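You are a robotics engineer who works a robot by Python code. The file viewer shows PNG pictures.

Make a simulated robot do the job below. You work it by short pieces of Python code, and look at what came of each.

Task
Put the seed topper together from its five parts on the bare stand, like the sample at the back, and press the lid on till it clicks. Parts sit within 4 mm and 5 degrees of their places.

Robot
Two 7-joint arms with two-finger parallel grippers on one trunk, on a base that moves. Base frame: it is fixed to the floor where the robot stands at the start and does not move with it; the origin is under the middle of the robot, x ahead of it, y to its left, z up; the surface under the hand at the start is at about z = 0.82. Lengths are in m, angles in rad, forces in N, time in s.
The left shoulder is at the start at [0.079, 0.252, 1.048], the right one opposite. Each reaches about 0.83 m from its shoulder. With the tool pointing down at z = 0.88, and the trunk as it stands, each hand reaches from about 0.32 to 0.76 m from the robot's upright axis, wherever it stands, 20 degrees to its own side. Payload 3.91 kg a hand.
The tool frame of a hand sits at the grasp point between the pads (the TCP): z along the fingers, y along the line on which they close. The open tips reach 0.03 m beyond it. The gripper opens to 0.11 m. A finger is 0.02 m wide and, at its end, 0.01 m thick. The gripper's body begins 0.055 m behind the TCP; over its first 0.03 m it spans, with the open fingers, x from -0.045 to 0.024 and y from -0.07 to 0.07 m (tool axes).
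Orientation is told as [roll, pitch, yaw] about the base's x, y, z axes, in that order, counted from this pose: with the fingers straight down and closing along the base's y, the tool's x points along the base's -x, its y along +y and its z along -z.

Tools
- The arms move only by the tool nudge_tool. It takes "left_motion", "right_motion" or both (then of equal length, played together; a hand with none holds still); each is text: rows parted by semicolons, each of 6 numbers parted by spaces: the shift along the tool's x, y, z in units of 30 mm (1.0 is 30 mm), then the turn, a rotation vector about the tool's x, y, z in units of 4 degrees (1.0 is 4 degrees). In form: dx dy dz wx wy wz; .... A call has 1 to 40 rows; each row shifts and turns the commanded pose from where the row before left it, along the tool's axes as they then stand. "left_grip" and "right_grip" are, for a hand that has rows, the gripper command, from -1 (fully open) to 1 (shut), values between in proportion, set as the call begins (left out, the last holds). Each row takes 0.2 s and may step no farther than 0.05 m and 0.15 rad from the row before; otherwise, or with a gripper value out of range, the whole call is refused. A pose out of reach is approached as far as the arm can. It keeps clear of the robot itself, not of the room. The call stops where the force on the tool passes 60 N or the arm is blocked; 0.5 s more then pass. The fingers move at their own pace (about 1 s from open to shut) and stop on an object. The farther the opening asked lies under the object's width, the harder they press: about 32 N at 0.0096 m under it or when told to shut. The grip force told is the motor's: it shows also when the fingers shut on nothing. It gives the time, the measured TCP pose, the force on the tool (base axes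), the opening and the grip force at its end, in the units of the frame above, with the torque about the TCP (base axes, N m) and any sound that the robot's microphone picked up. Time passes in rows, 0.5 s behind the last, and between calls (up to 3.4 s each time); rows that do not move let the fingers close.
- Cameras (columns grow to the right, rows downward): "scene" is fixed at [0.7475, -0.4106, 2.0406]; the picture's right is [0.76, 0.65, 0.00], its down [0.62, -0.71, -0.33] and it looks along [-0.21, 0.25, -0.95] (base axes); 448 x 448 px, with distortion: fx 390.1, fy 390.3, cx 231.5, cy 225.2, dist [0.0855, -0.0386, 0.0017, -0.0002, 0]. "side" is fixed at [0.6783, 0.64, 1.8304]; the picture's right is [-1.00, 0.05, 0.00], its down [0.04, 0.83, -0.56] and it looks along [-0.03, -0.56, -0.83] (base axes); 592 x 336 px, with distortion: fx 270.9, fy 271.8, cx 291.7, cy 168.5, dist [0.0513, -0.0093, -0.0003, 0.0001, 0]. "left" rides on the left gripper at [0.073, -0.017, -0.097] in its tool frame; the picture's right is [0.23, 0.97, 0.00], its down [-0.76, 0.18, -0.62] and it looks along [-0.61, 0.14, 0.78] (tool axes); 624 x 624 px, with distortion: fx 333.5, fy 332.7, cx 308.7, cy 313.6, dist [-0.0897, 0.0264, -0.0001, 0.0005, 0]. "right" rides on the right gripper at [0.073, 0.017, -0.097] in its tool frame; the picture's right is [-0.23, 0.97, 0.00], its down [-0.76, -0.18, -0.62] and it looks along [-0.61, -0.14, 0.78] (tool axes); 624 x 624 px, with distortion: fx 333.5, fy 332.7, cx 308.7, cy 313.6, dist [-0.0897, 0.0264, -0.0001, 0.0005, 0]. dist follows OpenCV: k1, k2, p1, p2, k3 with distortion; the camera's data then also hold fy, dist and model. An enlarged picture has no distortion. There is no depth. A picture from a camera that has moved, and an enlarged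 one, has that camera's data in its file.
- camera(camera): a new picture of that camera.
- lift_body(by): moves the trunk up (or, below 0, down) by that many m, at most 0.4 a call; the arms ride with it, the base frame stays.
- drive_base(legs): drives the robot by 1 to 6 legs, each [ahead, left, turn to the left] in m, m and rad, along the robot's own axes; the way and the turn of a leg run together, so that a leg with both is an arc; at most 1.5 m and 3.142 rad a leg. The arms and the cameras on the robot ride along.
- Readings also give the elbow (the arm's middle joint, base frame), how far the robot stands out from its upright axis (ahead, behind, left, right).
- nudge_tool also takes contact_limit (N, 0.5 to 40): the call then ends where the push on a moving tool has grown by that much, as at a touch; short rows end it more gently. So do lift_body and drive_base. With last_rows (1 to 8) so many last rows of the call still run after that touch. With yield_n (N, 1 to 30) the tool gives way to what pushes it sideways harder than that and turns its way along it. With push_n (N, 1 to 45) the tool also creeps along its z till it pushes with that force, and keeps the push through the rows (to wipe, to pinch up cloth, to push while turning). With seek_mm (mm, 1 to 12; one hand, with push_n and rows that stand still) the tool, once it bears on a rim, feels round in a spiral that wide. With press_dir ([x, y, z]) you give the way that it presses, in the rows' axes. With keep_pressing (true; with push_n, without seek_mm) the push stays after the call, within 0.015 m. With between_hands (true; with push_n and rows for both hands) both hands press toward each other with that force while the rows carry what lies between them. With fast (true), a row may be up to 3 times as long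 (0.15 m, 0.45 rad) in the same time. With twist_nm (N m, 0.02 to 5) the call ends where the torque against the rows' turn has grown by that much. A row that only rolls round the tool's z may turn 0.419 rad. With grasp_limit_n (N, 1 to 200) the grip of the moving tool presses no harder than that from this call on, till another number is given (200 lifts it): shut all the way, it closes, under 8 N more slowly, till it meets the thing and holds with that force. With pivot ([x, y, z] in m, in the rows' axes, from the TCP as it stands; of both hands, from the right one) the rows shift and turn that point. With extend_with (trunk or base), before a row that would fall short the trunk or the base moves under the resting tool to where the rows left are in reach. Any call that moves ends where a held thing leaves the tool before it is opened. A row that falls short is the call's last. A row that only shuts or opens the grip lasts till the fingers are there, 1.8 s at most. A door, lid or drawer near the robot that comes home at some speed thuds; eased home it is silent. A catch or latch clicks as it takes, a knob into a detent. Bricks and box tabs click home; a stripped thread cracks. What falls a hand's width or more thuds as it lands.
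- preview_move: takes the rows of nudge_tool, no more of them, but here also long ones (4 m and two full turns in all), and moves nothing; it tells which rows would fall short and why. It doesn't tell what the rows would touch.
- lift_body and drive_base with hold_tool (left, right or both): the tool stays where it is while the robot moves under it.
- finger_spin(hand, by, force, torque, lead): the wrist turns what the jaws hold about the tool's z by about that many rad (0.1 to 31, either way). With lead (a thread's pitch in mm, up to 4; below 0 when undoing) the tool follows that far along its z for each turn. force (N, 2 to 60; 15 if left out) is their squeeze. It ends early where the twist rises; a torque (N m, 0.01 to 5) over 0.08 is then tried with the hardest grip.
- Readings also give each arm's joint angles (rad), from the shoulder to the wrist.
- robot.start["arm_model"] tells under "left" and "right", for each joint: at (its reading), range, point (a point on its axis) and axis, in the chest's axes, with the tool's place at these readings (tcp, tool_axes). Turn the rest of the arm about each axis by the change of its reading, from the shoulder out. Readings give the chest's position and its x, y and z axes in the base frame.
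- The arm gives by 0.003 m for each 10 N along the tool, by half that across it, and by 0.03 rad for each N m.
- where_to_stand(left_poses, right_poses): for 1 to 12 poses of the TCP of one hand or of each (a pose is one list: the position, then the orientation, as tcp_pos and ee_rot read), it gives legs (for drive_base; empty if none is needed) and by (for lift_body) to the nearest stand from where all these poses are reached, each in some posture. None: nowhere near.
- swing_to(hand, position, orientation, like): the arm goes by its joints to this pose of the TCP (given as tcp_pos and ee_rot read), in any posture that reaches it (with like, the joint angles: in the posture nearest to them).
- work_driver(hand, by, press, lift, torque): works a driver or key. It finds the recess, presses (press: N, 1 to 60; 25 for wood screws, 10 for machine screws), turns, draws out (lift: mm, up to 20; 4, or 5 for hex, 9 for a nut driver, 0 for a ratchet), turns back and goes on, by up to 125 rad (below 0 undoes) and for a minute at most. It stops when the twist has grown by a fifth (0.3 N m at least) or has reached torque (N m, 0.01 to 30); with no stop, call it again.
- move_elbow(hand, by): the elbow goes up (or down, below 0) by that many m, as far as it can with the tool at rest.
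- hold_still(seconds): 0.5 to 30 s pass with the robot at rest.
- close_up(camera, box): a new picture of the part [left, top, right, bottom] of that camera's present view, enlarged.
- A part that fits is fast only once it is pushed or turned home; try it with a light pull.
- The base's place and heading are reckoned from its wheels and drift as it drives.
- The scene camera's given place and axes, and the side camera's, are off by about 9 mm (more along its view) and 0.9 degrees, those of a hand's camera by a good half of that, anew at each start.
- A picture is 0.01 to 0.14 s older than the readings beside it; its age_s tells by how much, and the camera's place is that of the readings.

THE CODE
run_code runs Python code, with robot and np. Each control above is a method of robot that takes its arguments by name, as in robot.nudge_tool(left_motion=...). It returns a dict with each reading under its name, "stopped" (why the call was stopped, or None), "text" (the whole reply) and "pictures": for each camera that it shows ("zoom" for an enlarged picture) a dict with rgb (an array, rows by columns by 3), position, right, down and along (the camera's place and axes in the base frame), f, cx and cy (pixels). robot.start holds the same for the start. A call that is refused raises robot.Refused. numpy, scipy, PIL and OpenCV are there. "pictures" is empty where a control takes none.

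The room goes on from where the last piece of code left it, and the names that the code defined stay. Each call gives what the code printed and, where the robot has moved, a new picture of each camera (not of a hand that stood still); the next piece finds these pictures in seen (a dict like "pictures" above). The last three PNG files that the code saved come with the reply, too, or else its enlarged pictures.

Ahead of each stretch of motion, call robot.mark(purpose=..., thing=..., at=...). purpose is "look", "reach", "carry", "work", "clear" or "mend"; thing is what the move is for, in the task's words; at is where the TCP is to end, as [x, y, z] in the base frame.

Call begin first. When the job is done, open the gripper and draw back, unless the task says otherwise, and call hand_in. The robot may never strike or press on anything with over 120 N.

Request:
begin()

```text
The code runs in /workdir/runs/start0.
clock: 0.0
left_tcp_pos: [0.4977, 0.1162, 1.1965]
left_ee_rot: [0.0, -0.001, 0.0]
left_wrist_force: [-0.2, 0.4, -0.4]
left_moment: [-0.02, 0.01, 0.01]
left_width: 0.1097
left_gripper_force: 0.0
left_joint angles: [2.782, 0.346, -1.496, 1.244, -1.059, 2.011, -2.103]
left_elbow: [0.3366, 0.3396, 1.2427]
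right_tcp_pos: [0.3982, -0.1649, 1.2121]
right_ee_rot: [0.001, 0.001, 0.0]
right_wrist_force: [0.1, 0.5, 0.0]
right_moment: [0.01, 0.0, 0.02]
right_width: 0.1101
right_gripper_force: 0.0
right_joint angles: [2.915, 0.592, -1.473, 1.623, -0.848, 2.011, -1.909]
right_elbow: [0.2882, -0.4148, 1.2519]
trunk travel left (down, up): [-0.31, 0.204]
robot x, y, heading: [0.0025, -0.0001, -0.002]
stands out: [0.549, 0.314, 0.407, 0.482]
chest position: [0.0616, -0.0001, 1.0593]
chest axes: [[0.8381, 0.0, -0.5455], [0.0, 1.0, 0.0], [0.5455, 0.0, 0.8381]]
at 0 s; pictures: scene, right, left, side
```

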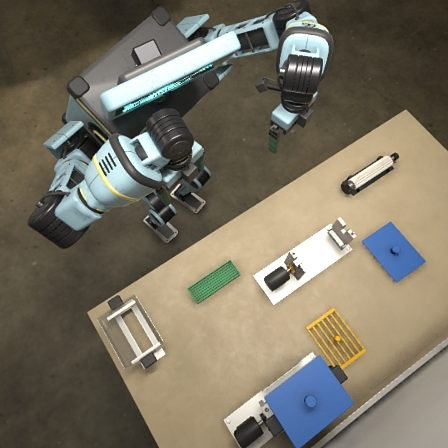

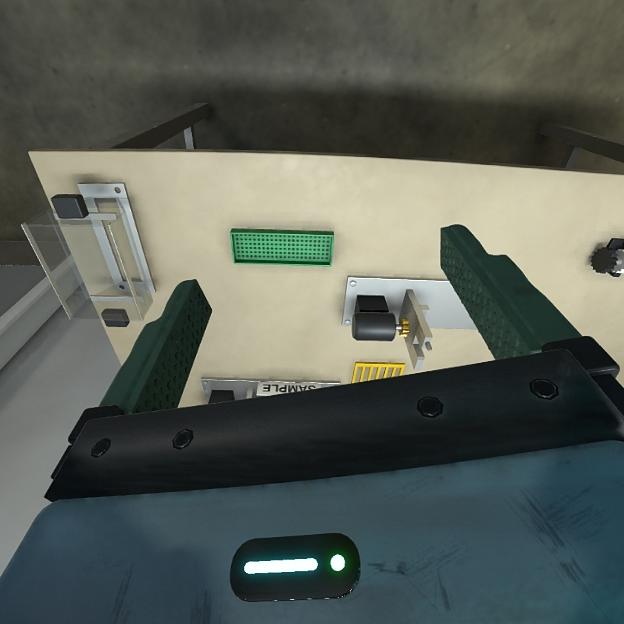

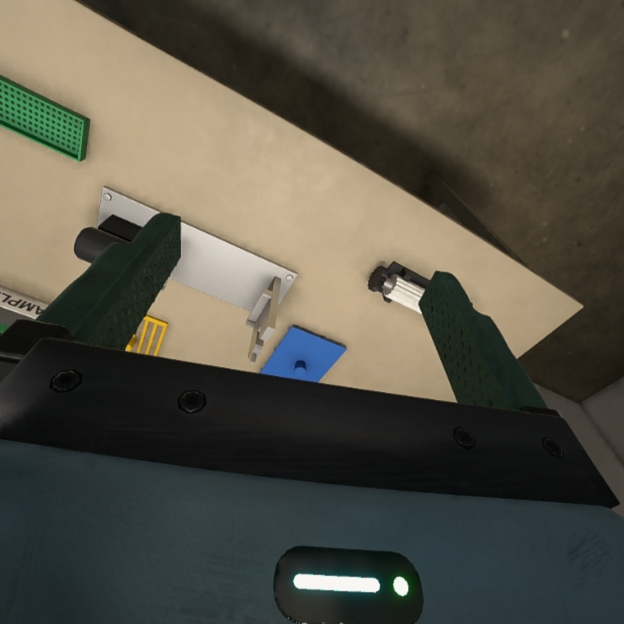

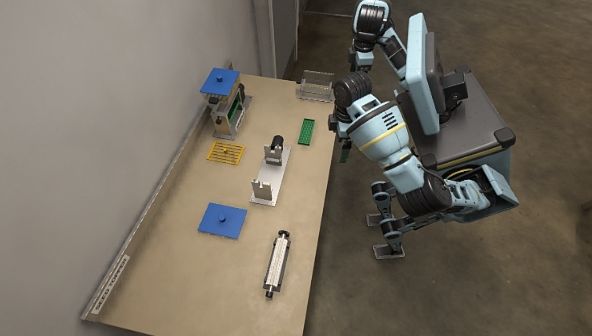

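```python
from PIL import Image
import cv2
print(robot.start.keys())
print(robot.start['arm_model'])
for k,p in robot.start['pictures'].items():
    print(k,{a:b for a,b in p.items() if a!='rgb'})
def cu(cam,box,name=None):
    r=robot.close_up(camera=cam,box=box)
    p=r['pictures']['zoom']
    if name: Image.fromarray(p['rgb']).save(name)
    return p
z1=cu('scene',[210,320,370,448],'a.png')
z2=cu('side',[180,55,270,145],'b.png')
z3=cu('scene',[240,200,370,330],'c.png')
print({a:b for a,b in z1.items() if a!='rgb'}, z1['rgb'].shape)
```

```text
dict_keys(['stopped', 'text', 'clock', 'left_tcp_pos', 'left_ee_rot', 'left_wrist_force', 'left_moment', 'left_width', 'left_gripper_force', 'left_joint angles', 'left_elbow', 'right_tcp_pos', 'right_ee_rot', 'right_wrist_force', 'right_moment', 'right_width', 'right_gripper_force', 'right_joint angles', 'right_elbow', 'trunk travel left (down, up)', 'robot x, y, heading', 'stands out', 'chest position', 'chest axes', 'pictures', 'arm_model'])
{'left': {'at': [2.7824, 0.34627, -1.4954, 1.24529, -1.05872, 2.00992, -2.1026], 'range': [[-1.15192, 2.96706], [-0.40143, 2.56563], [-2.56563, 2.56563], [0.03491, 2.51327], [-2.86234, 2.86234], [-2.00713, 2.00713], [-3.00197, 3.00197]], 'point': [[0.02, 0.182, 0.0], [0.02, 0.252, 0.0], [0.053, 0.2859, 0.0879], [0.1315, 0.3368, 0.3034], [0.1553, 0.2788, 0.3848], [0.187, 0.1158, 0.5115], [0.2171, 0.1158, 0.4655]], 'axis': [[0.0, -1.0, 0.0], [-0.9362, 0.0, 0.3515], [-0.3307, -0.3394, -0.8806], [0.9425, -0.0708, -0.3266], [-0.1517, 0.7802, -0.6069], [0.7214, 0.5071, 0.4717], [-0.5471, -0.0002, 0.837]], 'slides': [False, False, False, False, False, False, False], 'tcp': [0.291, 0.1158, 0.3525], 'tool_axes': [[-0.837, -0.0001, -0.5471], [-0.0002, 1.0, 0.0001], [0.5471, 0.0002, -0.837]]}, 'right':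 {'at': [2.91435, 0.59236, -1.47306, 1.62281, -0.8484, 2.00992, -1.90974], 'range': [[-1.15192, 2.96706], [-0.40143, 2.56563], [-2.56563, 2.56563], [0.03491, 2.51327], [-2.86234, 2.86234], [-2.00713, 2.00713], [-3.00197, 3.00197]], 'point': [[0.02, -0.182, 0.0], [0.02, -0.252, 0.0], [0.0387, -0.3077, 0.0807], [0.0831, -0.413, 0.2859], [0.0907, -0.3446, 0.3622], [0.095, -0.1662, 0.4709], [0.125, -0.1662, 0.4248]], 'axis': [[0.0, -1.0, 0.0], [0.9743, 0.0, -0.2252], [0.1869, -0.5583, 0.8083], [-0.9819, -0.081, 0.1711], [0.0203, 0.8536, 0.5206], [-0.7904, 0.3326, -0.5145], [0.5456, 0.0, -0.8381]], 'slides': [False, False, False, False, False, False, False], 'tcp': [0.1986, -0.1662, 0.3117], 'tool_axes': [[-0.8381, 0.0001, -0.5456], [0.0001, 1.0, 0.0001], [0.5456, 0.0, -0.8381]]}}
scene {'position': array([ 0.7475, -0.4106,  2.0406]), 'right': array([0.7559, 0.6547, 0.    ]), 'down': array([ 0.6191, -0.7148, -0.3253]), 'along': array([-0.2129,  0.2459, -0.9456]), 'f': 390.1, 'cx': 231.5, 'cy': 225.2, 'fy': 390.3, 'dist': array([ 0.0855, -0.0386,  0.0017, -0.0002,  0.    ]), 'model': 'radial', 'age_s': 0.03}
right {'position': array([ 0.3253, -0.1496,  1.3083]), 'right': array([ 0.2277,  0.9737, -0.0019]), 'down': array([ 0.762 , -0.177 ,  0.6228]), 'along': array([ 0.6061, -0.1433, -0.7823]), 'f': 333.5, 'cx': 308.7, 'cy': 313.6, 'fy': 332.7, 'dist': array([-0.0897,  0.0264, -0.0001,  0.0005,  0.    ]), 'model': 'radial', 'age_s': 0.026}
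left {'position': array([0.4261, 0.0994, 1.2927]), 'right': array([-2.279e-01,  9.736e-01, -8.000e-04]), 'down': array([0.7601, 0.1785, 0.6248]), 'along': array([ 0.6085,  0.1417, -0.7808]), 'f': 333.5, 'cx': 308.7, 'cy': 313.6, 'fy': 332.7, 'dist': array([-0.0897,  0.0264, -0.0001,  0.0005,  0.    ]), 'model': 'radial', 'age_s': 0.027}
side {'position': array([0.6783, 0.64  , 1.8304]), 'right': array([-0.9985,  0.0539,  0.    ]), 'down': array([ 0.0446,  0.8257, -0.5624]), 'along': array([-0.0303, -0.5615, -0.8269]), 'f': 270.9, 'cx': 291.7, 'cy': 168.5, 'fy': 271.8, 'dist': array([ 0.0513, -0.0093, -0.0003,  0.0001,  0.    ]), 'model': 'radial', 'age_s': 0.027}
{'position': array([ 0.7475, -0.4106,  2.0406]), 'right': array([0.7559, 0.6547, 0.    ]), 'down': array([ 0.6191, -0.7148, -0.3253]), 'along': array([-0.2129,  0.2459, -0.9456]), 'f': 1107.1, 'cx': 60.5, 'cy': -195.1, 'age_s': 0.03} (448, 448, 3)
at 0 s; pictures: a.png, b.png, c.png
```

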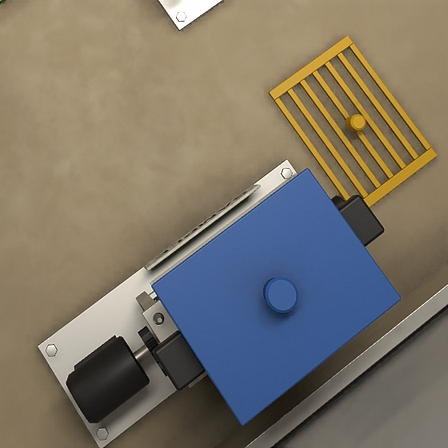

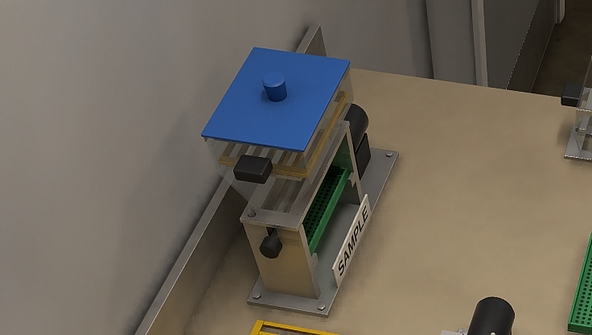

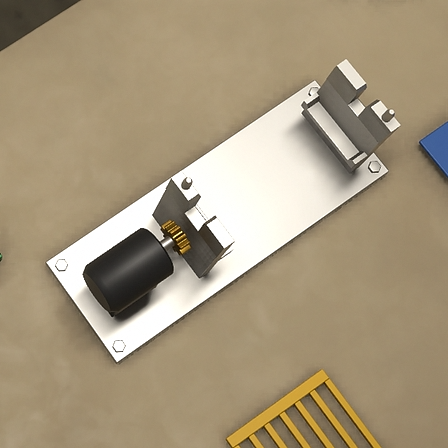

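```python
z4=cu('scene',[90,285,180,375],'a.png')
z5=cu('scene',[330,135,410,215],'b.png')
z6=cu('side',[285,60,345,110],'c.png')
```

```text
at 0 s; pictures: a.png, b.png, c.png
```

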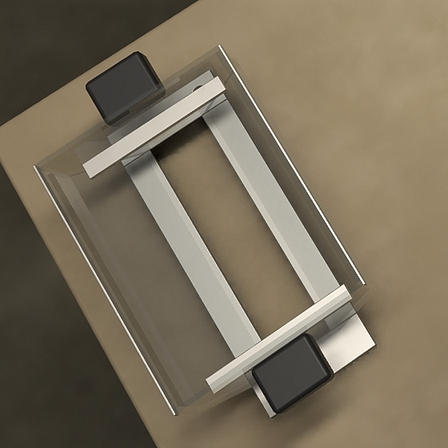

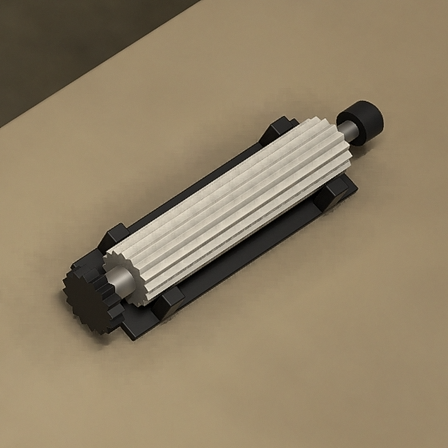

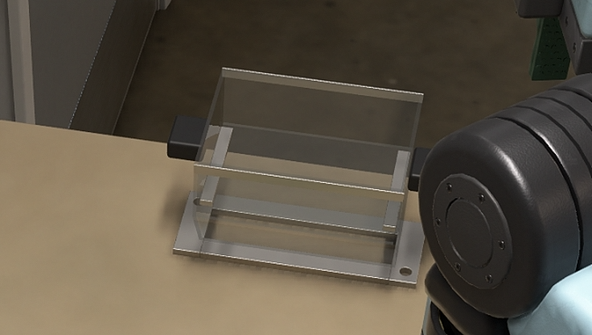

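```python
z7=cu('side',[235,128,305,213],'a.png')
z8=cu('side',[245,222,315,305],'b.png')
z9=cu('side',[200,85,260,145],'c.png')
```

```text
at 0 s; pictures: a.png, b.png, c.png
```

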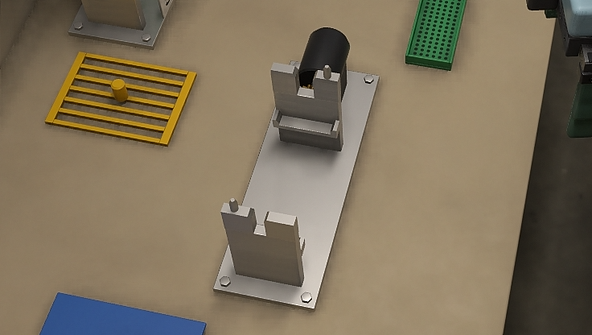

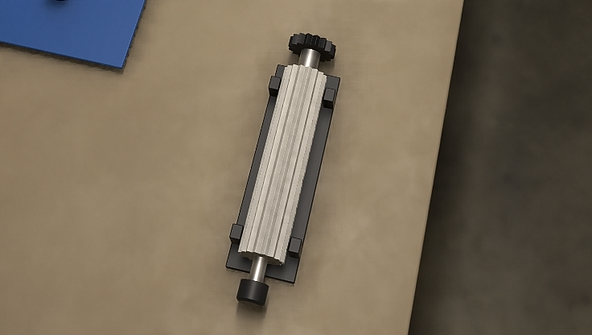

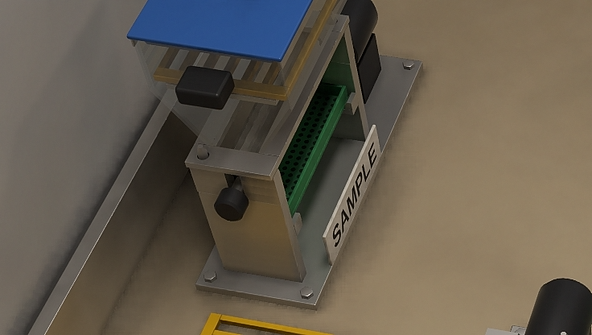

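```python
z10=cu('right',[10,170,180,340],'a.png')
z11=cu('right',[325,255,475,405],'b.png')
z12=cu('right',[220,190,345,315],'c.png')
```

```text
at 0 s; pictures: a.png, b.png, c.png
```

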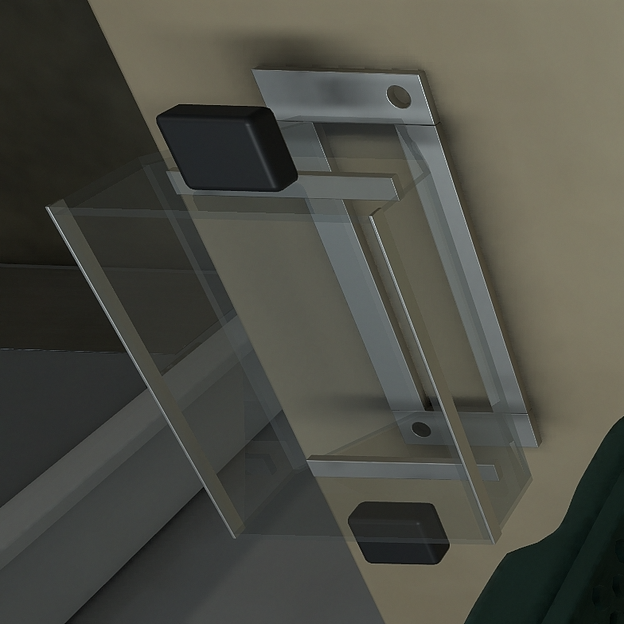

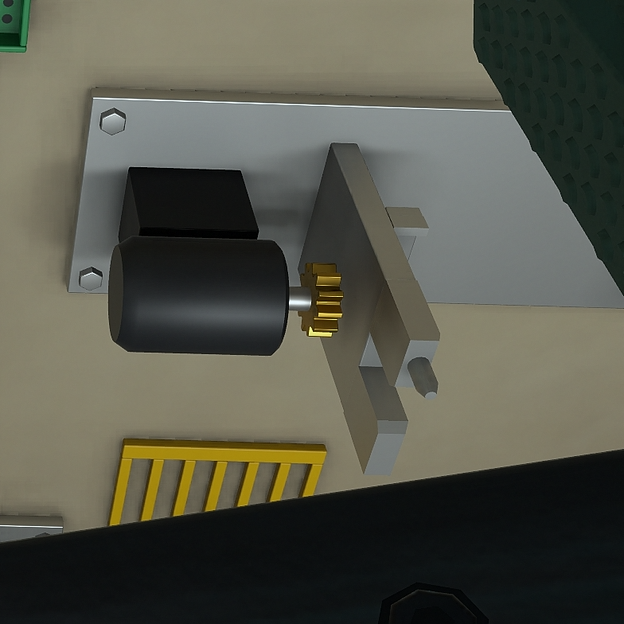

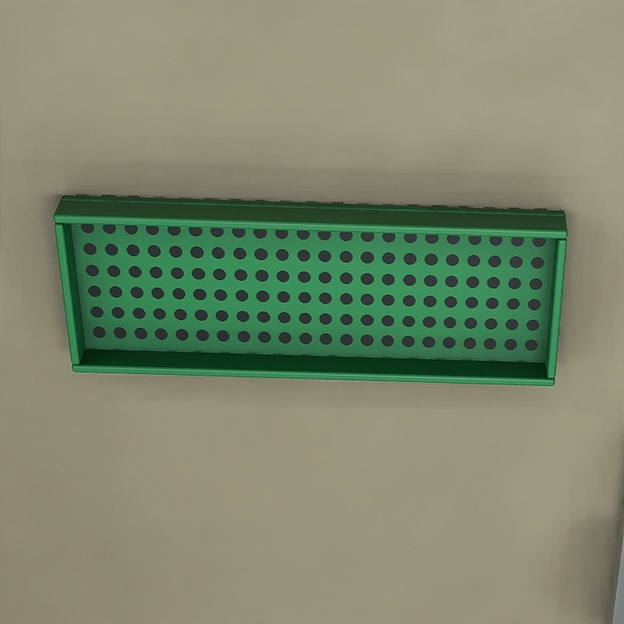

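```python
z13=cu('left',[220,260,360,400],'a.png')
z14=cu('left',[350,235,460,345],'b.png')
z15=cu('right',[190,330,350,420],'c.png')
```

```text
at 0 s; pictures: a.png, b.png, c.png
```

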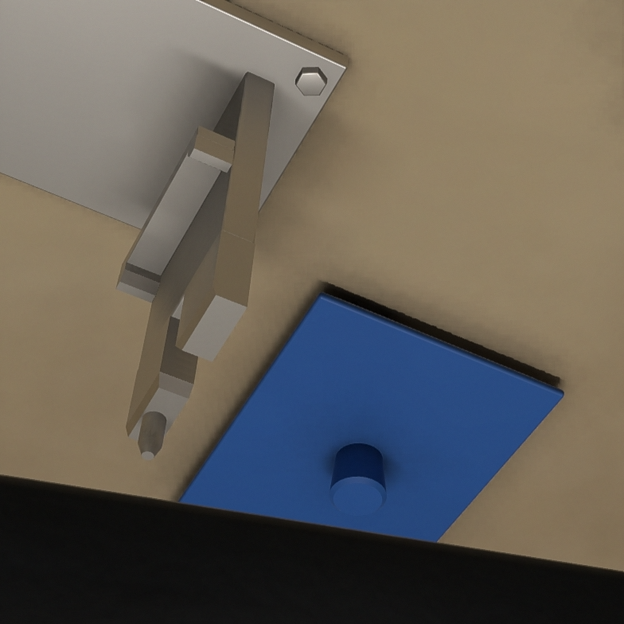

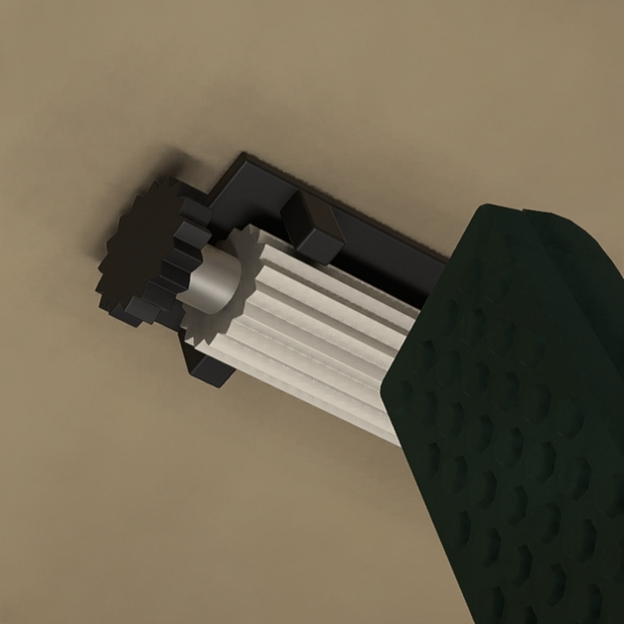

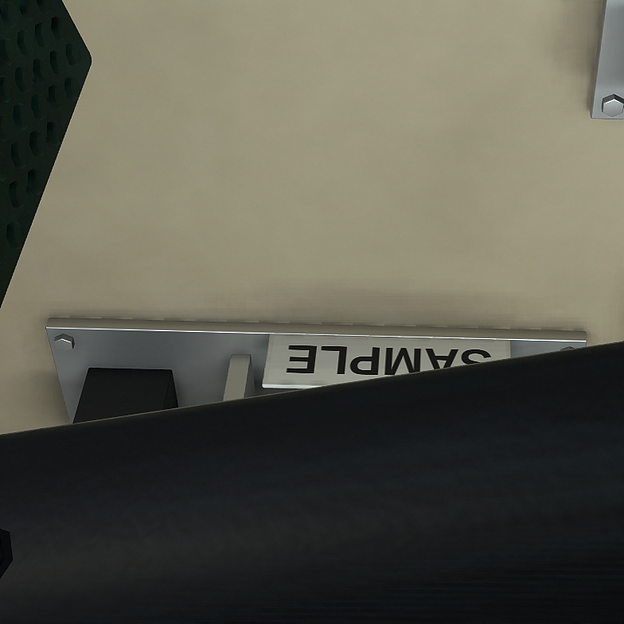

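```python
from scipy.spatial.transform import Rotation as Rot
from scipy.optimize import least_squares
np.set_printoptions(precision=4,suppress=True,linewidth=150)
def axes(p):
    M=np.stack([p['right'],p['down'],p['along']],1)
    U,_,V=np.linalg.svd(M); return U@V
def ray(p,u,v):
    d=axes(p)@np.array([(u-p['cx'])/p['f'],(v-p['cy'])/p.get('fy',p['f']),1.0])
    return np.array(p['position'],float),d/np.linalg.norm(d)
def tri(obs):
    A=np.zeros((3,3));b=np.zeros(3);rs=[]
    for p,u,v in obs:
        o,d=ray(p,u,v);M=np.eye(3)-np.outer(d,d);A+=M;b+=M@o;rs.append((o,M))
    X=np.linalg.solve(A,b)
    return X,[round(np.linalg.norm(M@(X-o))*1000,1) for o,M in rs]
def onz(p,u,v,z):
    o,d=ray(p,u,v);return o+d*(z-o[2])/d[2]
F={
'bolt_nr':[(z3,61.5,265),(z7,369,78.5),(z11,113,122.5)],
'bolt_fr':[(z3,119,346),(z11,90.5,279.5)],
'bolt_nl':[(z3,314,91.5),(z7,306.5,296.5),(z13,311,82)],
'bolt_fl':[(z3,375,167),(z7,225.5,281.5)],
'pin_r':[(z3,189,180),(z7,327.5,66.5),(z11,431.5,396)],
'pin_l':[(z3,391.5,111.5),(z7,232.5,200),(z13,148,456)],
'hole_n':[(z6,405.5,271),(z10,399,96.5)],
'hole_f':[(z6,198,202),(z10,422,429.5)],
'grid_nl':[(z3,325,371),(z7,169,142),(z11,326,451),(z1,348,37)],
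'grid_nr':[(z3,227,439),(z7,196,72),(z11,123,445),(z1,269,92)],
}
for k,o in F.items(): print(k,*tri(o))
for i in range(1,16):
    p=globals()['z%d'%i];print(i,p['f'],p['cx'],p['cy'])
```

```text
bolt_nr [ 0.6497 -0.1594  0.8249] [np.float64(10.8), np.float64(0.8), np.float64(11.2)]
bolt_fr [ 0.7355 -0.1818  0.8224] [np.float64(10.6), np.float64(10.6)]
bolt_nl [0.7262 0.1264 0.8189] [np.float64(9.0), np.float64(4.3), np.float64(10.3)]
bolt_fl [0.8126 0.0973 0.8132] [np.float64(2.8), np.float64(2.8)]
pin_r [ 0.6947 -0.0654  0.9667] [np.float64(9.7), np.float64(1.5), np.float64(9.6)]
pin_l [0.7886 0.0924 0.9616] [np.float64(8.4), np.float64(3.5), np.float64(9.1)]
hole_n [ 0.4079 -0.454   0.8379] [np.float64(2.5), np.float64(2.5)]
hole_f [ 0.5641 -0.5488  0.8319] [np.float64(3.6), np.float64(3.6)]
grid_nl [ 0.8849 -0.0828  0.8189] [np.float64(5.8), np.float64(1.2), np.float64(13.5), np.float64(7.0)]
grid_nr [ 0.8567 -0.186   0.8177] [np.float64(6.5), np.float64(1.8), np.float64(13.2), np.float64(6.6)]
1 1107.1 60.5 -195.1
2 1019.9 544.9 421.9
3 1353.4 -28.6 87.2
4 1963.6 703.3 -295.5
5 2204.1 -548.4 505.5
6 1841.5 138.3 729.3
7 1071.9 381.5 159.3
8 1113.9 343.9 -218.6
9 1525.0 641.3 465.6
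10 1092.5 1051.4 518.8
11 1346.3 -65.9 243.3
12 1630.4 443.0 617.1
13 1466.2 395.6 238.3
14 1836.2 -227.7 445.4
15 1277.8 464.2 71.7
at 0 s; pictures: none, as the robot has not moved
```

```python
z16=cu('scene',[177,244,252,319],'a.png')
z17=cu('scene',[357,215,432,290],'b.png')
z18=cu('scene',[299,302,374,377],'c.png')
```

```text
at 0 s; pictures: a.png, b.png, c.png
```

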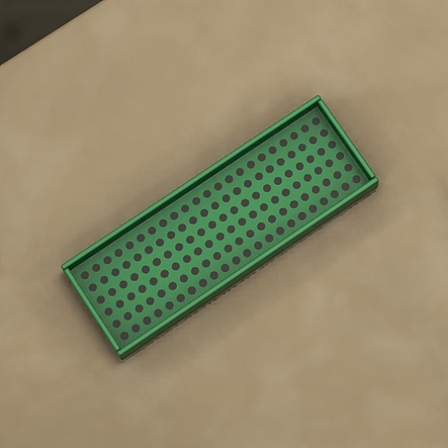

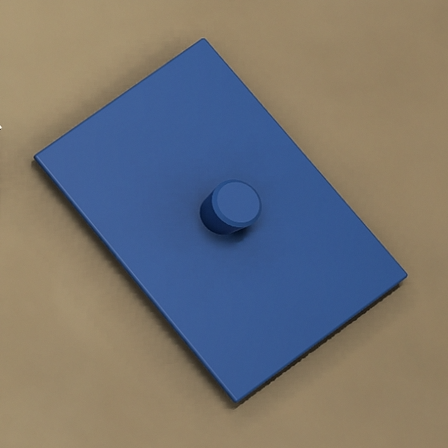

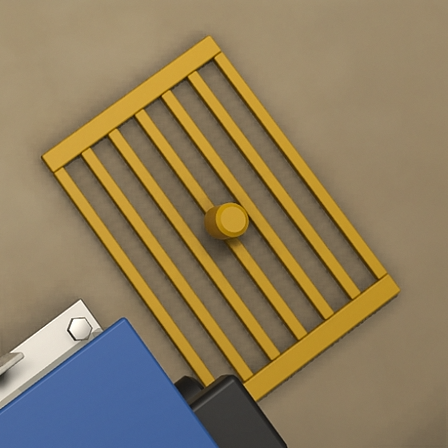

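```python
z19=cu('side',[262,108,361,166],'a.png')
z20=cu('side',[180,188,279,244],'b.png')
z21=cu('left',[0,60,170,230],'c.png')
```

```text
at 0 s; pictures: a.png, b.png, c.png
```

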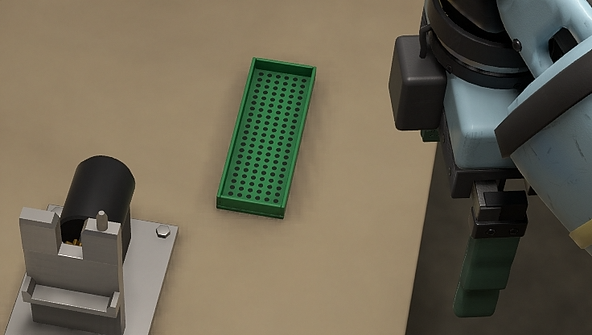

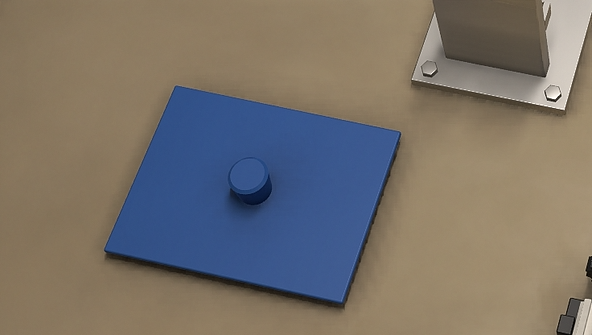

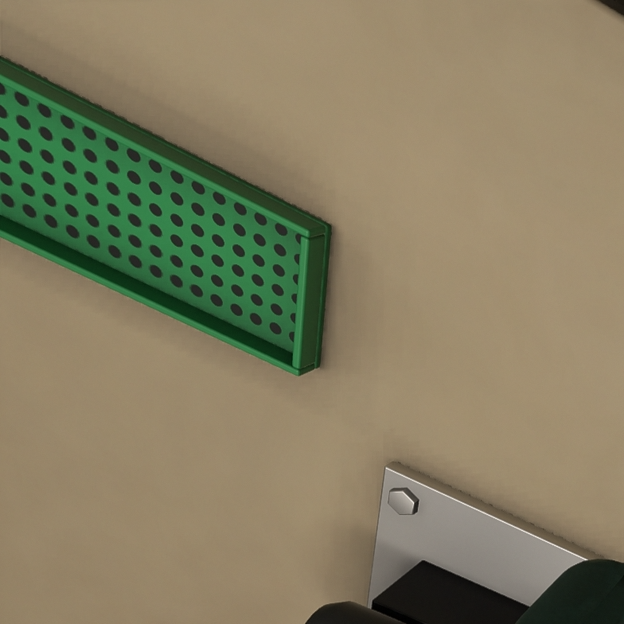

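```python
z22=cu('scene',[245,70,335,160],'a.png')
z23=cu('scene',[125,140,235,250],'b.png')
z24=cu('side',[300,100,540,275],'c.png')
```

```text
at 0 s; pictures: a.png, b.png, c.png
```

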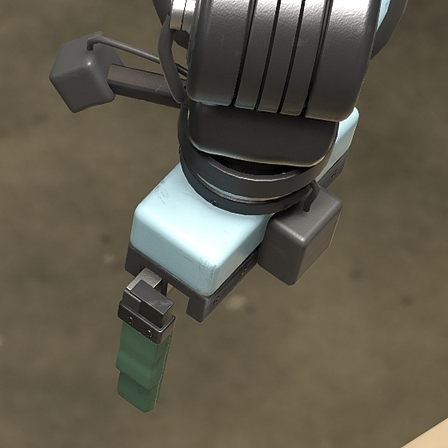

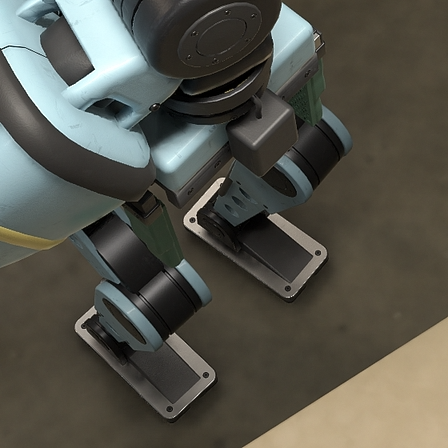

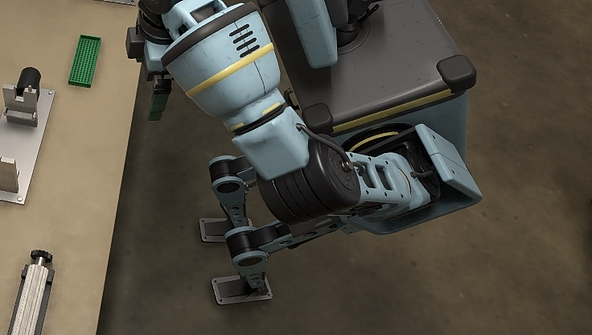

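```python
camof={}
for i,c in zip(range(1,25),['scene','side','scene','scene','scene','side','side','side','side','right','right','right','left','left','right','scene','scene','scene','side','side','left','scene','scene','side']):
    globals()['z%d'%i]['cam']=c; globals()['z%d'%i]['st']=0
F={
'bolt_nr':[(z3,61.5,265),(z7,369,78.5),(z11,113,122.5),(z19,162.5,230.5),(z21,401.5,502)],
'bolt_fr':[(z3,119,346),(z11,90.5,279.5)],
'bolt_nl':[(z3,314,91.5),(z7,306.5,296.5),(z13,311,82),(z20,553,92)],
'bolt_fl':[(z3,375,167),(z7,225.5,281.5),(z20,429,67.5)],
'pl_nr':[(z3,47,263),(z11,93,97),(z19,179,226),(z21,386,467)],
'pl_fr':[(z3,117,361),(z11,68,292)],
'pl_nl':[(z3,316,80),(z13,346,67.5),(z20,565,110)],
'pl_fl':[(z3,388.5,170),(z20,411.5,80)],
'pin_r':[(z3,189,180),(z7,327.5,66.5),(z11,431.5,396),(z19,101.5,212)],
'pin_l':[(z3,391.5,111.5),(z7,232.5,200),(z13,148,456)],
'hole_n':[(z6,405.5,271),(z10,399,96.5)],
'hole_f':[(z6,198,202),(z10,422,429.5)],
'hop_nr':[(z4,34,166),(z6,423,93.5),(z10,46,208)],
'hop_fr':[(z4,174,415),(z6,222,67.5),(z10,236,539)],
'hop_nl':[(z4,219.5,45),(z6,406,198),(z10,370,217)],
'hop_fl':[(z4,366,283),(z6,192,166),(z10,495,543)],
'grid_nl':[(z18,209,36),(z7,168.5,141),(z11,326.5,451)],
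'grid_nr':[(z18,41,157),(z7,196,71.5),(z11,123,445)],
'grid_fl':[(z18,400,290),(z7,45,121)],
'grid_knob':[(z18,232,218),(z7,117.5,83.5)],
'tray_nr':[(z16,62,266),(z12,54,219),(z19,316,66)],
'tray_nl':[(z16,319,96),(z12,567,233),(z19,284.5,208)],
'tray_fl':[(z16,378,180),(z12,555,385),(z19,216.5,197),(z21,298,375)],
'tray_fr':[(z16,119,356),(z12,72,372),(z19,252.5,57)],
'lid_nr':[(z17,33,157),(z20,401,132),(z13,321,294)],
'lid_nl':[(z17,204,38),(z20,344,304),(z13,564,393)],
'lid_fl':[(z17,408,275),(z20,104,250)],
'lid_fr':[(z17,236,402),(z20,176,85.5)],
'lid_knob':[(z17,236.5,203),(z20,248,174),(z13,358,496)],
}
CAMS=['scene','side','left','right']
corr={c:np.zeros(6) for c in CAMS}
drift={0:np.zeros(3)}   # reckoned -> floor frame, by stand index
def pose(p,corr_=None,drift_=None):
    c=(corr_ or corr)[p['cam']]
    if '_A' not in p: p['_A']=axes(p)
    A=p['_A']; o=np.array(p['position'])+A@c[:3]; A=A@Rot.from_rotvec(c[3:]).as_matrix()
    if p['cam'] in('left','right') and p['st']>0:
        d=(drift_ or drift)[p['st']];Rz=Rot.from_rotvec([0,0,d[2]]).as_matrix()
        o=Rz@o+[d[0],d[1],0];A=Rz@A
    return o,A
def proj(p,X,oA=None):
    o,A=oA or pose(p);q=(np.asarray(X)-o)@A
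    return np.stack([p['cx']+p['f']*q[...,0]/q[...,2],p['cy']+p.get('fy',p['f'])*q[...,1]/q[...,2]],-1)
def ray(p,u,v):
    o,A=pose(p)
    d=A@np.array([(u-p['cx'])/p['f'],(v-p['cy'])/p.get('fy',p['f']),1.0])
    return o,d/np.linalg.norm(d)
LEVEL=[['bolt_nr','bolt_fr','bolt_nl','bolt_fl'],['pl_nr','pl_fr','pl_nl','pl_fl'],['pin_r','pin_l'],['hole_n','hole_f'],['hop_nr','hop_fr','hop_nl','hop_fl'],['grid_nl','grid_nr','grid_fl'],['tray_nr','tray_nl','tray_fl','tray_fr'],['lid_nr','lid_nl','lid_fl','lid_fr']]
SOFT=[('hole_n','pl_nl',0.002),('grid_fl','pl_nr',0.002),('hole_f','pl_fl',0.002)]
def BA(show=True):
    global P
    names=list(F);sts=[s for s in drift if s>0]
    x0=np.concatenate([corr[c] for c in CAMS]+[drift[s] for s in sts]+[tri(F[n])[0] for n in names])
    k0=24+3*len(sts)
    def un(x):
        return {c:x[6*i:6*i+6] for i,c in enumerate(CAMS)},{0:np.zeros(3),**{s:x[24+3*i:27+3*i] for i,s in enumerate(sts)}},{n:x[k0+3*i:k0+3*i+3] for i,n in enumerate(names)}
    def res(x):
        c,d,Pp=un(x);r=[];cache={}
        for n in names:
            for p,u,v in F[n]:
                if id(p) not in cache: cache[id(p)]=pose(p,c,d)
                oA=cache[id(p)]
                s=np.hypot(0.8,0.0003*p['f']/np.linalg.norm(Pp[n]-oA[0]))
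                r+=list((proj(p,Pp[n],oA)-[u,v])/s)
        for k in CAMS:
            s=1 if k in('scene','side') else 0.55
            r+=list(c[k][:3]/(np.array([.005,.005,.008])*s))+list(c[k][3:]/(0.009*s))
        for s in sts: r+=list(d[s]/[.02,.02,.03])
        for g in LEVEL:
            zz=np.array([Pp[n][2] for n in g]);r+=list((zz-zz.mean())/0.0003)
        for a,b,s in SOFT: r.append((Pp[a][2]-Pp[b][2])/s)
        return np.array(r)
    s=least_squares(res,x0,loss='soft_l1',f_scale=2,x_scale=0.01)
    c,d,P=un(s.x);corr.update(c);drift.update(d)
    cov=np.linalg.inv(s.jac.T@s.jac);sd=un(np.sqrt(np.diag(cov)))
    for k in CAMS: print(k,c[k]*1000,'+-',(sd[0][k]*1000).round(1))
    for k in sts: print('drift',k,d[k],sd[1][k])
    if show:
      for n in names: print(n,P[n],(sd[2][n]*1000).round(1),[tuple((proj(p,P[n])-[u,v]).round(1).tolist()) for p,u,v in F[n]])
BA()
```

```text
scene [ 8.6493 -0.8893  3.6723 11.1324  4.5988  4.1772] +- [3.8 3.6 5.2 3.1 3.  2.9]
side [ 0.5677  2.3561  0.6923 -1.4951  1.5391 -3.5701] +- [3.4 3.3 5.3 2.2 2.6 2.9]
left [-1.4446  1.073   0.7814 -3.3311 -2.7674 -2.4495] +- [2.2 2.2 2.9 3.5 3.5 2.8]
right [-1.5805 -1.4876 -4.5734 -2.5035 -2.4788  0.642 ] +- [2.3 2.2 2.9 2.6 2.7 2.6]
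bolt_nr [ 0.6485 -0.1507  0.8299] [3.  2.5 4.2] [(0.1, 0.1), (-0.2, -0.1), (0.0, 0.2), (0.5, -0.2), (0.1, -0.0)]
bolt_fr [ 0.7331 -0.174   0.8299] [3.3 2.6 4.2] [(-0.2, -0.1), (0.1, 0.2)]
bolt_nl [0.7255 0.1334 0.83  ] [3.2 2.5 4.2] [(0.7, 1.1), (0.4, 0.1), (-0.1, -0.1), (0.6, 0.4)]
bolt_fl [0.8108 0.1104 0.8299] [3.5 2.6 4.2] [(-0.1, -0.3), (-0.5, -1.0), (0.2, 0.5)]
pl_nr [ 0.6361 -0.1569  0.8265] [3.  2.5 4.3] [(-0.6, -0.8), (0.4, 0.1), (-1.1, 0.3), (-0.5, -0.1)]
pl_fr [ 0.7407 -0.1856  0.8266] [3.4 2.6 4.3] [(-0.0, 1.0), (0.4, -0.7)]
pl_nl [0.7185 0.1454 0.8265] [3.2 2.5 4.3] [(-0.9, 0.2), (0.4, 0.0), (-0.5, 0.0)]
pl_fl [0.8228 0.1174 0.8265] [3.6 2.7 4.3] [(0.3, 0.4), (0.4, 0.1)]
pin_r [ 0.6947 -0.0576  0.9698] [3.  2.3 3.5] [(-0.3, -0.2), (-0.4, -0.1), (-0.2, 0.4), (0.4, 0.6)]
pin_l [0.7873 0.0993 0.9698] [3.3 2.4 3.5] [(0.3, 0.2), (0.3, -0.4), (0.2, -0.1)]
hole_n [ 0.4051 -0.464   0.8253] [3.  3.7 4.4] [(0.2, 0.8), (-0.3, 0.3)]
hole_f [ 0.563  -0.5554  0.8252] [3.3 4.3 4.4] [(0.7, -0.6), (0.4, 0.4)]
hop_nr [ 0.3932 -0.5479  0.9279] [3.1 3.9 3.8] [(-0.4, 0.1), (-0.0, 1.2), (-0.1, 0.2)]
hop_fr [ 0.5456 -0.5879  0.9279] [3.2 4.1 3.8] [(0.8, 0.4), (-0.1, 0.5), (-0.6, -0.5)]
hop_nl [ 0.4231 -0.4335  0.9277] [2.9 3.3 3.8] [(-0.1, -0.5), (-2.0, -3.6), (0.4, -1.0)]
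hop_fl [ 0.5757 -0.4734  0.9277] [3.1 3.5 3.8] [(-0.5, 0.3), (1.6, -0.5), (1.1, 0.8)]
grid_nl [ 0.8824 -0.0724  0.8251] [3.8 2.6 4.3] [(-0.7, -0.3), (-1.2, 1.8), (-0.5, 0.2)]
grid_nr [ 0.854  -0.1756  0.8249] [3.8 2.7 4.3] [(-0.1, 0.1), (0.4, -0.2), (0.3, 0.3)]
grid_fl [ 1.0259 -0.1115  0.825 ] [4.6 2.9 4.3] [(0.1, -0.3), (-0.2, -0.7)]
grid_knob [ 0.9399 -0.1427  0.8487] [4.1 2.8 4.3] [(0.2, 0.1), (0.3, -0.0)]
tray_nr [ 0.5081 -0.3213  0.8349] [2.9 2.9 4.2] [(0.2, 0.3), (-0.4, -0.8), (-0.7, 0.7)]
tray_nl [ 0.5496 -0.1658  0.8347] [2.8 2.5 4.2] [(0.1, -0.7), (-0.2, -0.4), (-1.0, -0.7)]
tray_fl [ 0.6028 -0.1801  0.8347] [2.9 2.5 4.2] [(0.5, -0.3), (-0.8, -0.2), (0.6, -0.7), (0.3, 0.4)]
tray_fr [ 0.5614 -0.3361  0.8347] [3.  3.  4.2] [(0.3, -0.1), (-0.1, 0.2), (0.4, -0.3)]
lid_nr [0.8281 0.1575 0.8293] [3.6 2.7 4.3] [(0.8, -0.6), (0.3, -0.0), (-0.8, -0.3)]
lid_nl [0.8602 0.2745 0.8293] [3.8 3.1 4.3] [(-0.6, -0.1), (-1.1, -0.6), (0.8, -0.0)]
lid_fl [1.0154 0.2316 0.8294] [4.5 3.2 4.3] [(-0.2, 0.3), (0.1, 0.4)]
lid_fr [0.9832 0.1149 0.8293] [4.3 2.9 4.3] [(-0.1, 0.0), (-0.0, 0.1)]
lid_knob [0.9217 0.1944 0.8532] [4.  2.9 4.3] [(0.1, -0.0), (0.5, 0.6), (-0.6, 0.3)]
at 0 s; pictures: none, as the robot has not moved
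```

```python
def upd():
    global S0,TH,RS
    S0=(P['pin_r']+P['pin_l'])/2;S0[2]=0
    d=(P['bolt_nl']-P['bolt_nr'])+(P['bolt_fl']-P['bolt_fr'])+(P['pl_nl']-P['pl_nr'])+(P['pl_fl']-P['pl_fr'])
    TH=np.arctan2(d[1],d[0])-np.pi/2;RS=Rot.from_rotvec([0,0,TH]).as_matrix()
upd();print(S0,np.degrees(TH))
def toS(X): return (np.asarray(X)-S0)@RS
def frS(x): return np.asarray(x)@RS.T+S0
for n in P: print(n,(toS(P[n])*1000).round(1))
ST=0
def cu(cam,box,name=None):
    r=robot.close_up(camera=cam,box=[float(b) for b in box])
    p=r['pictures']['zoom'];p['cam']=cam;p['st']=ST
    if name: Image.fromarray(p['rgb']).save(name)
    return p
def crop(p,box,name,k=3,pts=None,step=20):
    l,t,r,b=box
    im=cv2.resize(p['rgb'][t:b,l:r],None,fx=k,fy=k,interpolation=cv2.INTER_CUBIC)
    for x in range((l//step+1)*step,r,step):
        X=int((x-l+.5)*k);cv2.line(im,(X,0),(X,8),(255,0,0),1);cv2.putText(im,str(x),(X-12,20),0,0.38,(255,60,60),1)
        for y in range((t//step+1)*step,b,step): cv2.circle(im,(X,int((y-t+.5)*k)),1,(255,0,0),-1)
    for y in range((t//step+1)*step,b,step):
        Y=int((y-t+.5)*k);cv2.line(im,(0,Y),(8,Y),(255,0,0),1);cv2.putText(im,str(y),(10,Y+4),0,0.38,(255,60,60),1)
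    Image.fromarray(im).save(name)
z25=cu('side',[228,132,327,188])
z26=cu('side',[215,160,314,216])
crop(z25,[190,20,390,240],'a.png',4)
crop(z26,[190,90,390,300],'b.png',4)
z27=cu('scene',[283,208,363,288]);crop(z27,[0,0,448,448],'c.png',2)
```

```text
[0.741  0.0209 0.    ] -15.207579664432417
bolt_nr [ -44.2 -189.9  829.9]
bolt_fr [  43.5 -190.1  829.9]
bolt_nl [-44.5 104.5 830. ]
bolt_fl [ 43.8 104.7 829.9]
pl_nr [ -54.6 -199.1  826.5]
pl_fr [  53.8 -199.3  826.6]
pl_nl [-54.4 114.2 826.5]
pl_fl [ 53.6 114.6 826.5]
pin_r [-24.1 -87.8 969.8]
pin_l [ 24.1  87.8 969.8]
hole_n [-197.  -556.1  825.3]
hole_f [ -20.6 -602.8  825.2]
hop_nr [-186.5 -640.1  927.9]
hop_fr [ -28.8 -638.7  927.9]
hop_nl [-187.6 -521.9  927.7]
hop_fl [ -29.9 -520.4  927.7]
grid_nl [160.9 -52.9 825.1]
grid_nr [ 160.5 -160.   824.9]
grid_fl [309.6 -53.  825. ]
grid_knob [ 234.8 -105.7  848.7]
tray_nr [-135.  -391.3  834.9]
tray_nl [-135.7 -230.4  834.7]
tray_fl [ -80.6 -230.2  834.7]
tray_fr [ -79.7 -391.6  834.7]
lid_nr [ 48.2 154.7 829.3]
lid_nl [ 48.4 276.  829.3]
lid_fl [209.5 275.3 829.4]
lid_fr [209.  154.3 829.3]
lid_knob [128.8 214.8 853.2]
at 0 s; pictures: a.png, b.png, c.png
```

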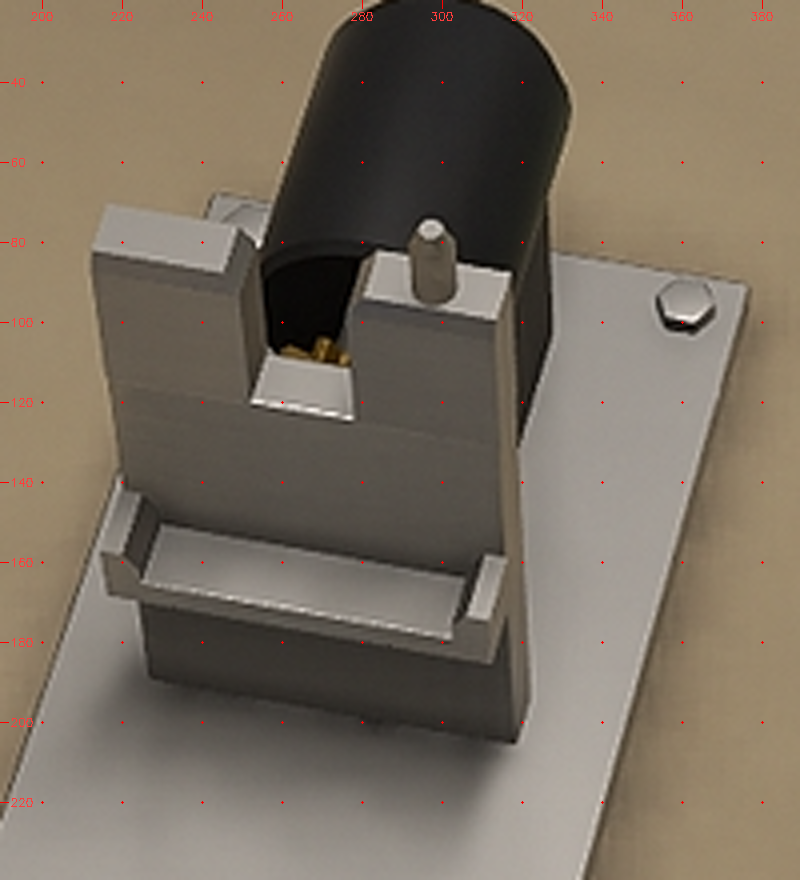

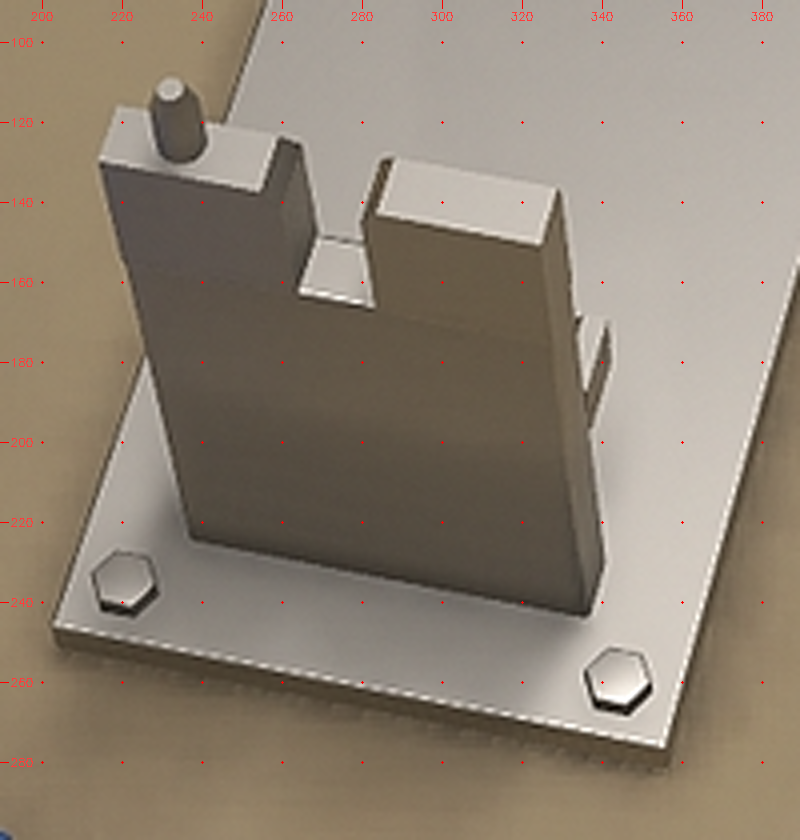

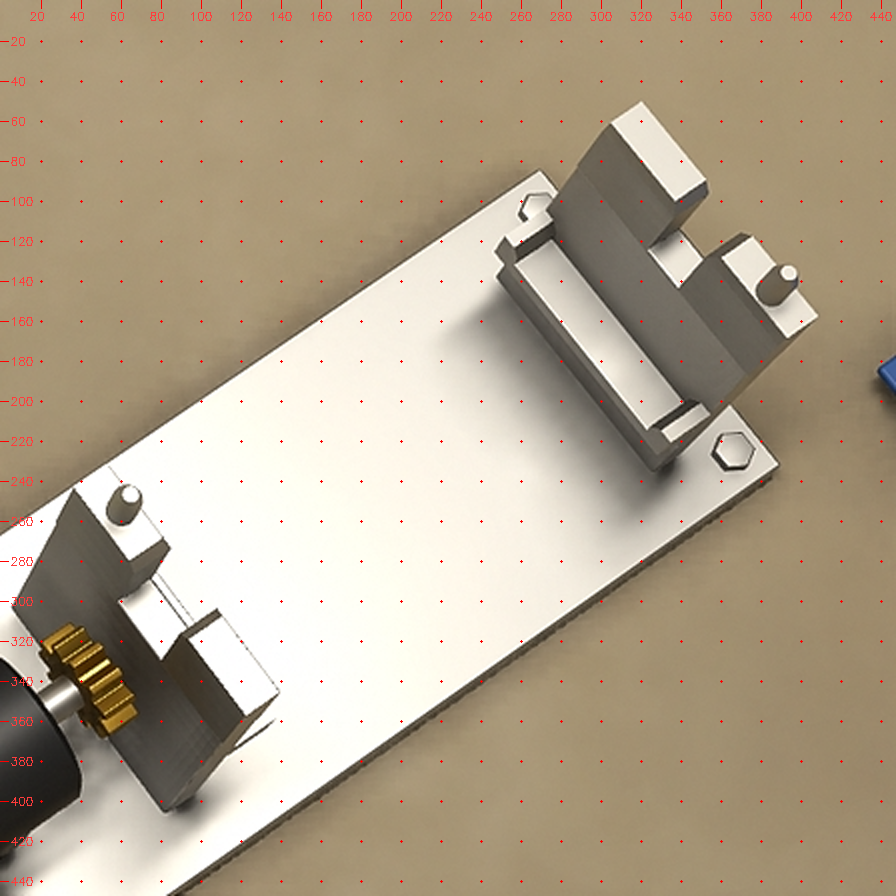

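```python
def onS(p,u,v,ax,val):
    o,d=ray(p,u,v);o=toS(o);d=d@RS
    return ((o+d*(val/1000-o[ax])/d[ax])*1000).round(1)
def triS(*obs):
    X,e=tri(obs);return (toS(X)*1000).round(1),[float(a) for a in e]
print('L outer top near',triS((z26,325,150.5),(z27,320,50),(z13,248,307)))
print('L outer top far',triS((z26,214.5,129.5),(z27,408,157)))
print('L inner top near',triS((z26,329,136.5),(z27,306,61),(z13,217,295)))
print('L slot floor',onS(z26,264,163,1,94),onS(z26,283.5,166.5,1,94))
print('R base',onS(z25,226.5,189,2,826.5),onS(z25,318.5,205,2,826.5))
print('R slot floor',onS(z25,252,120.5,1,-82),onS(z25,278,124.5,1,-82))
print('R top',onS(z25,212.5,82,1,-82),onS(z25,314,99.5,1,-82))
print('R ledge',onS(z25,230,150,1,-82),onS(z25,306,163.5,1,-82),'stop',onS(z25,219,141.5,1,-82),onS(z25,224.5,142.5,1,-82),onS(z25,311,158.5,1,-82),onS(z25,315.5,159,1,-82))
print('L ledge',onS(z27,275.5,119,1,82),onS(z27,343,201,1,82))
zl=onS(z25,230,150,1,-82)[2]
print('ledge front',onS(z25,225,165.5,2,zl),onS(z25,302.5,179.5,2,zl),onS(z27,257,132,2,zl))
# roller
crop(z5,[40,200,200,360],'a.png',5)
crop(z5,[250,80,410,240],'b.png',5)
crop(z8,[200,20,360,320],'c.png',3)
```

```text
L outer top near (array([-36.1,  93.7, 954.2]), [0.5, 0.4, 0.2])
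L outer top far (array([ 35.7,  93.6, 954.2]), [0.5, 0.5])
L inner top near (array([-35.7,  83.5, 954.1]), [0.3, 0.1, 0.2])
L slot floor [  6.9  94.  923.5] [ -6.1  94.  923.9]
R base [ 36.1 -83.  826.5] [-35.2 -83.6 826.5]
R slot floor [  9.9 -82.  919.7] [ -9.  -82.  920.3]
R top [ 35.7 -82.  955.9] [-36.2 -82.  956. ]
R ledge [ 29.1 -82.  879.2] [-27.8 -82.  879.3] stop [ 36.7 -82.  887.3] [ 32.6 -82.  887.3] [-31.8 -82.  886.6] [-35.1 -82.  886.9]
L ledge [-29.8  82.  877.4] [ 28.6  82.  878.6]
ledge front [ 28.9 -67.8 879.2] [-28.7 -67.7 879.2] [-29.3  67.8 879.2]
at 0 s; pictures: a.png, b.png, c.png
```

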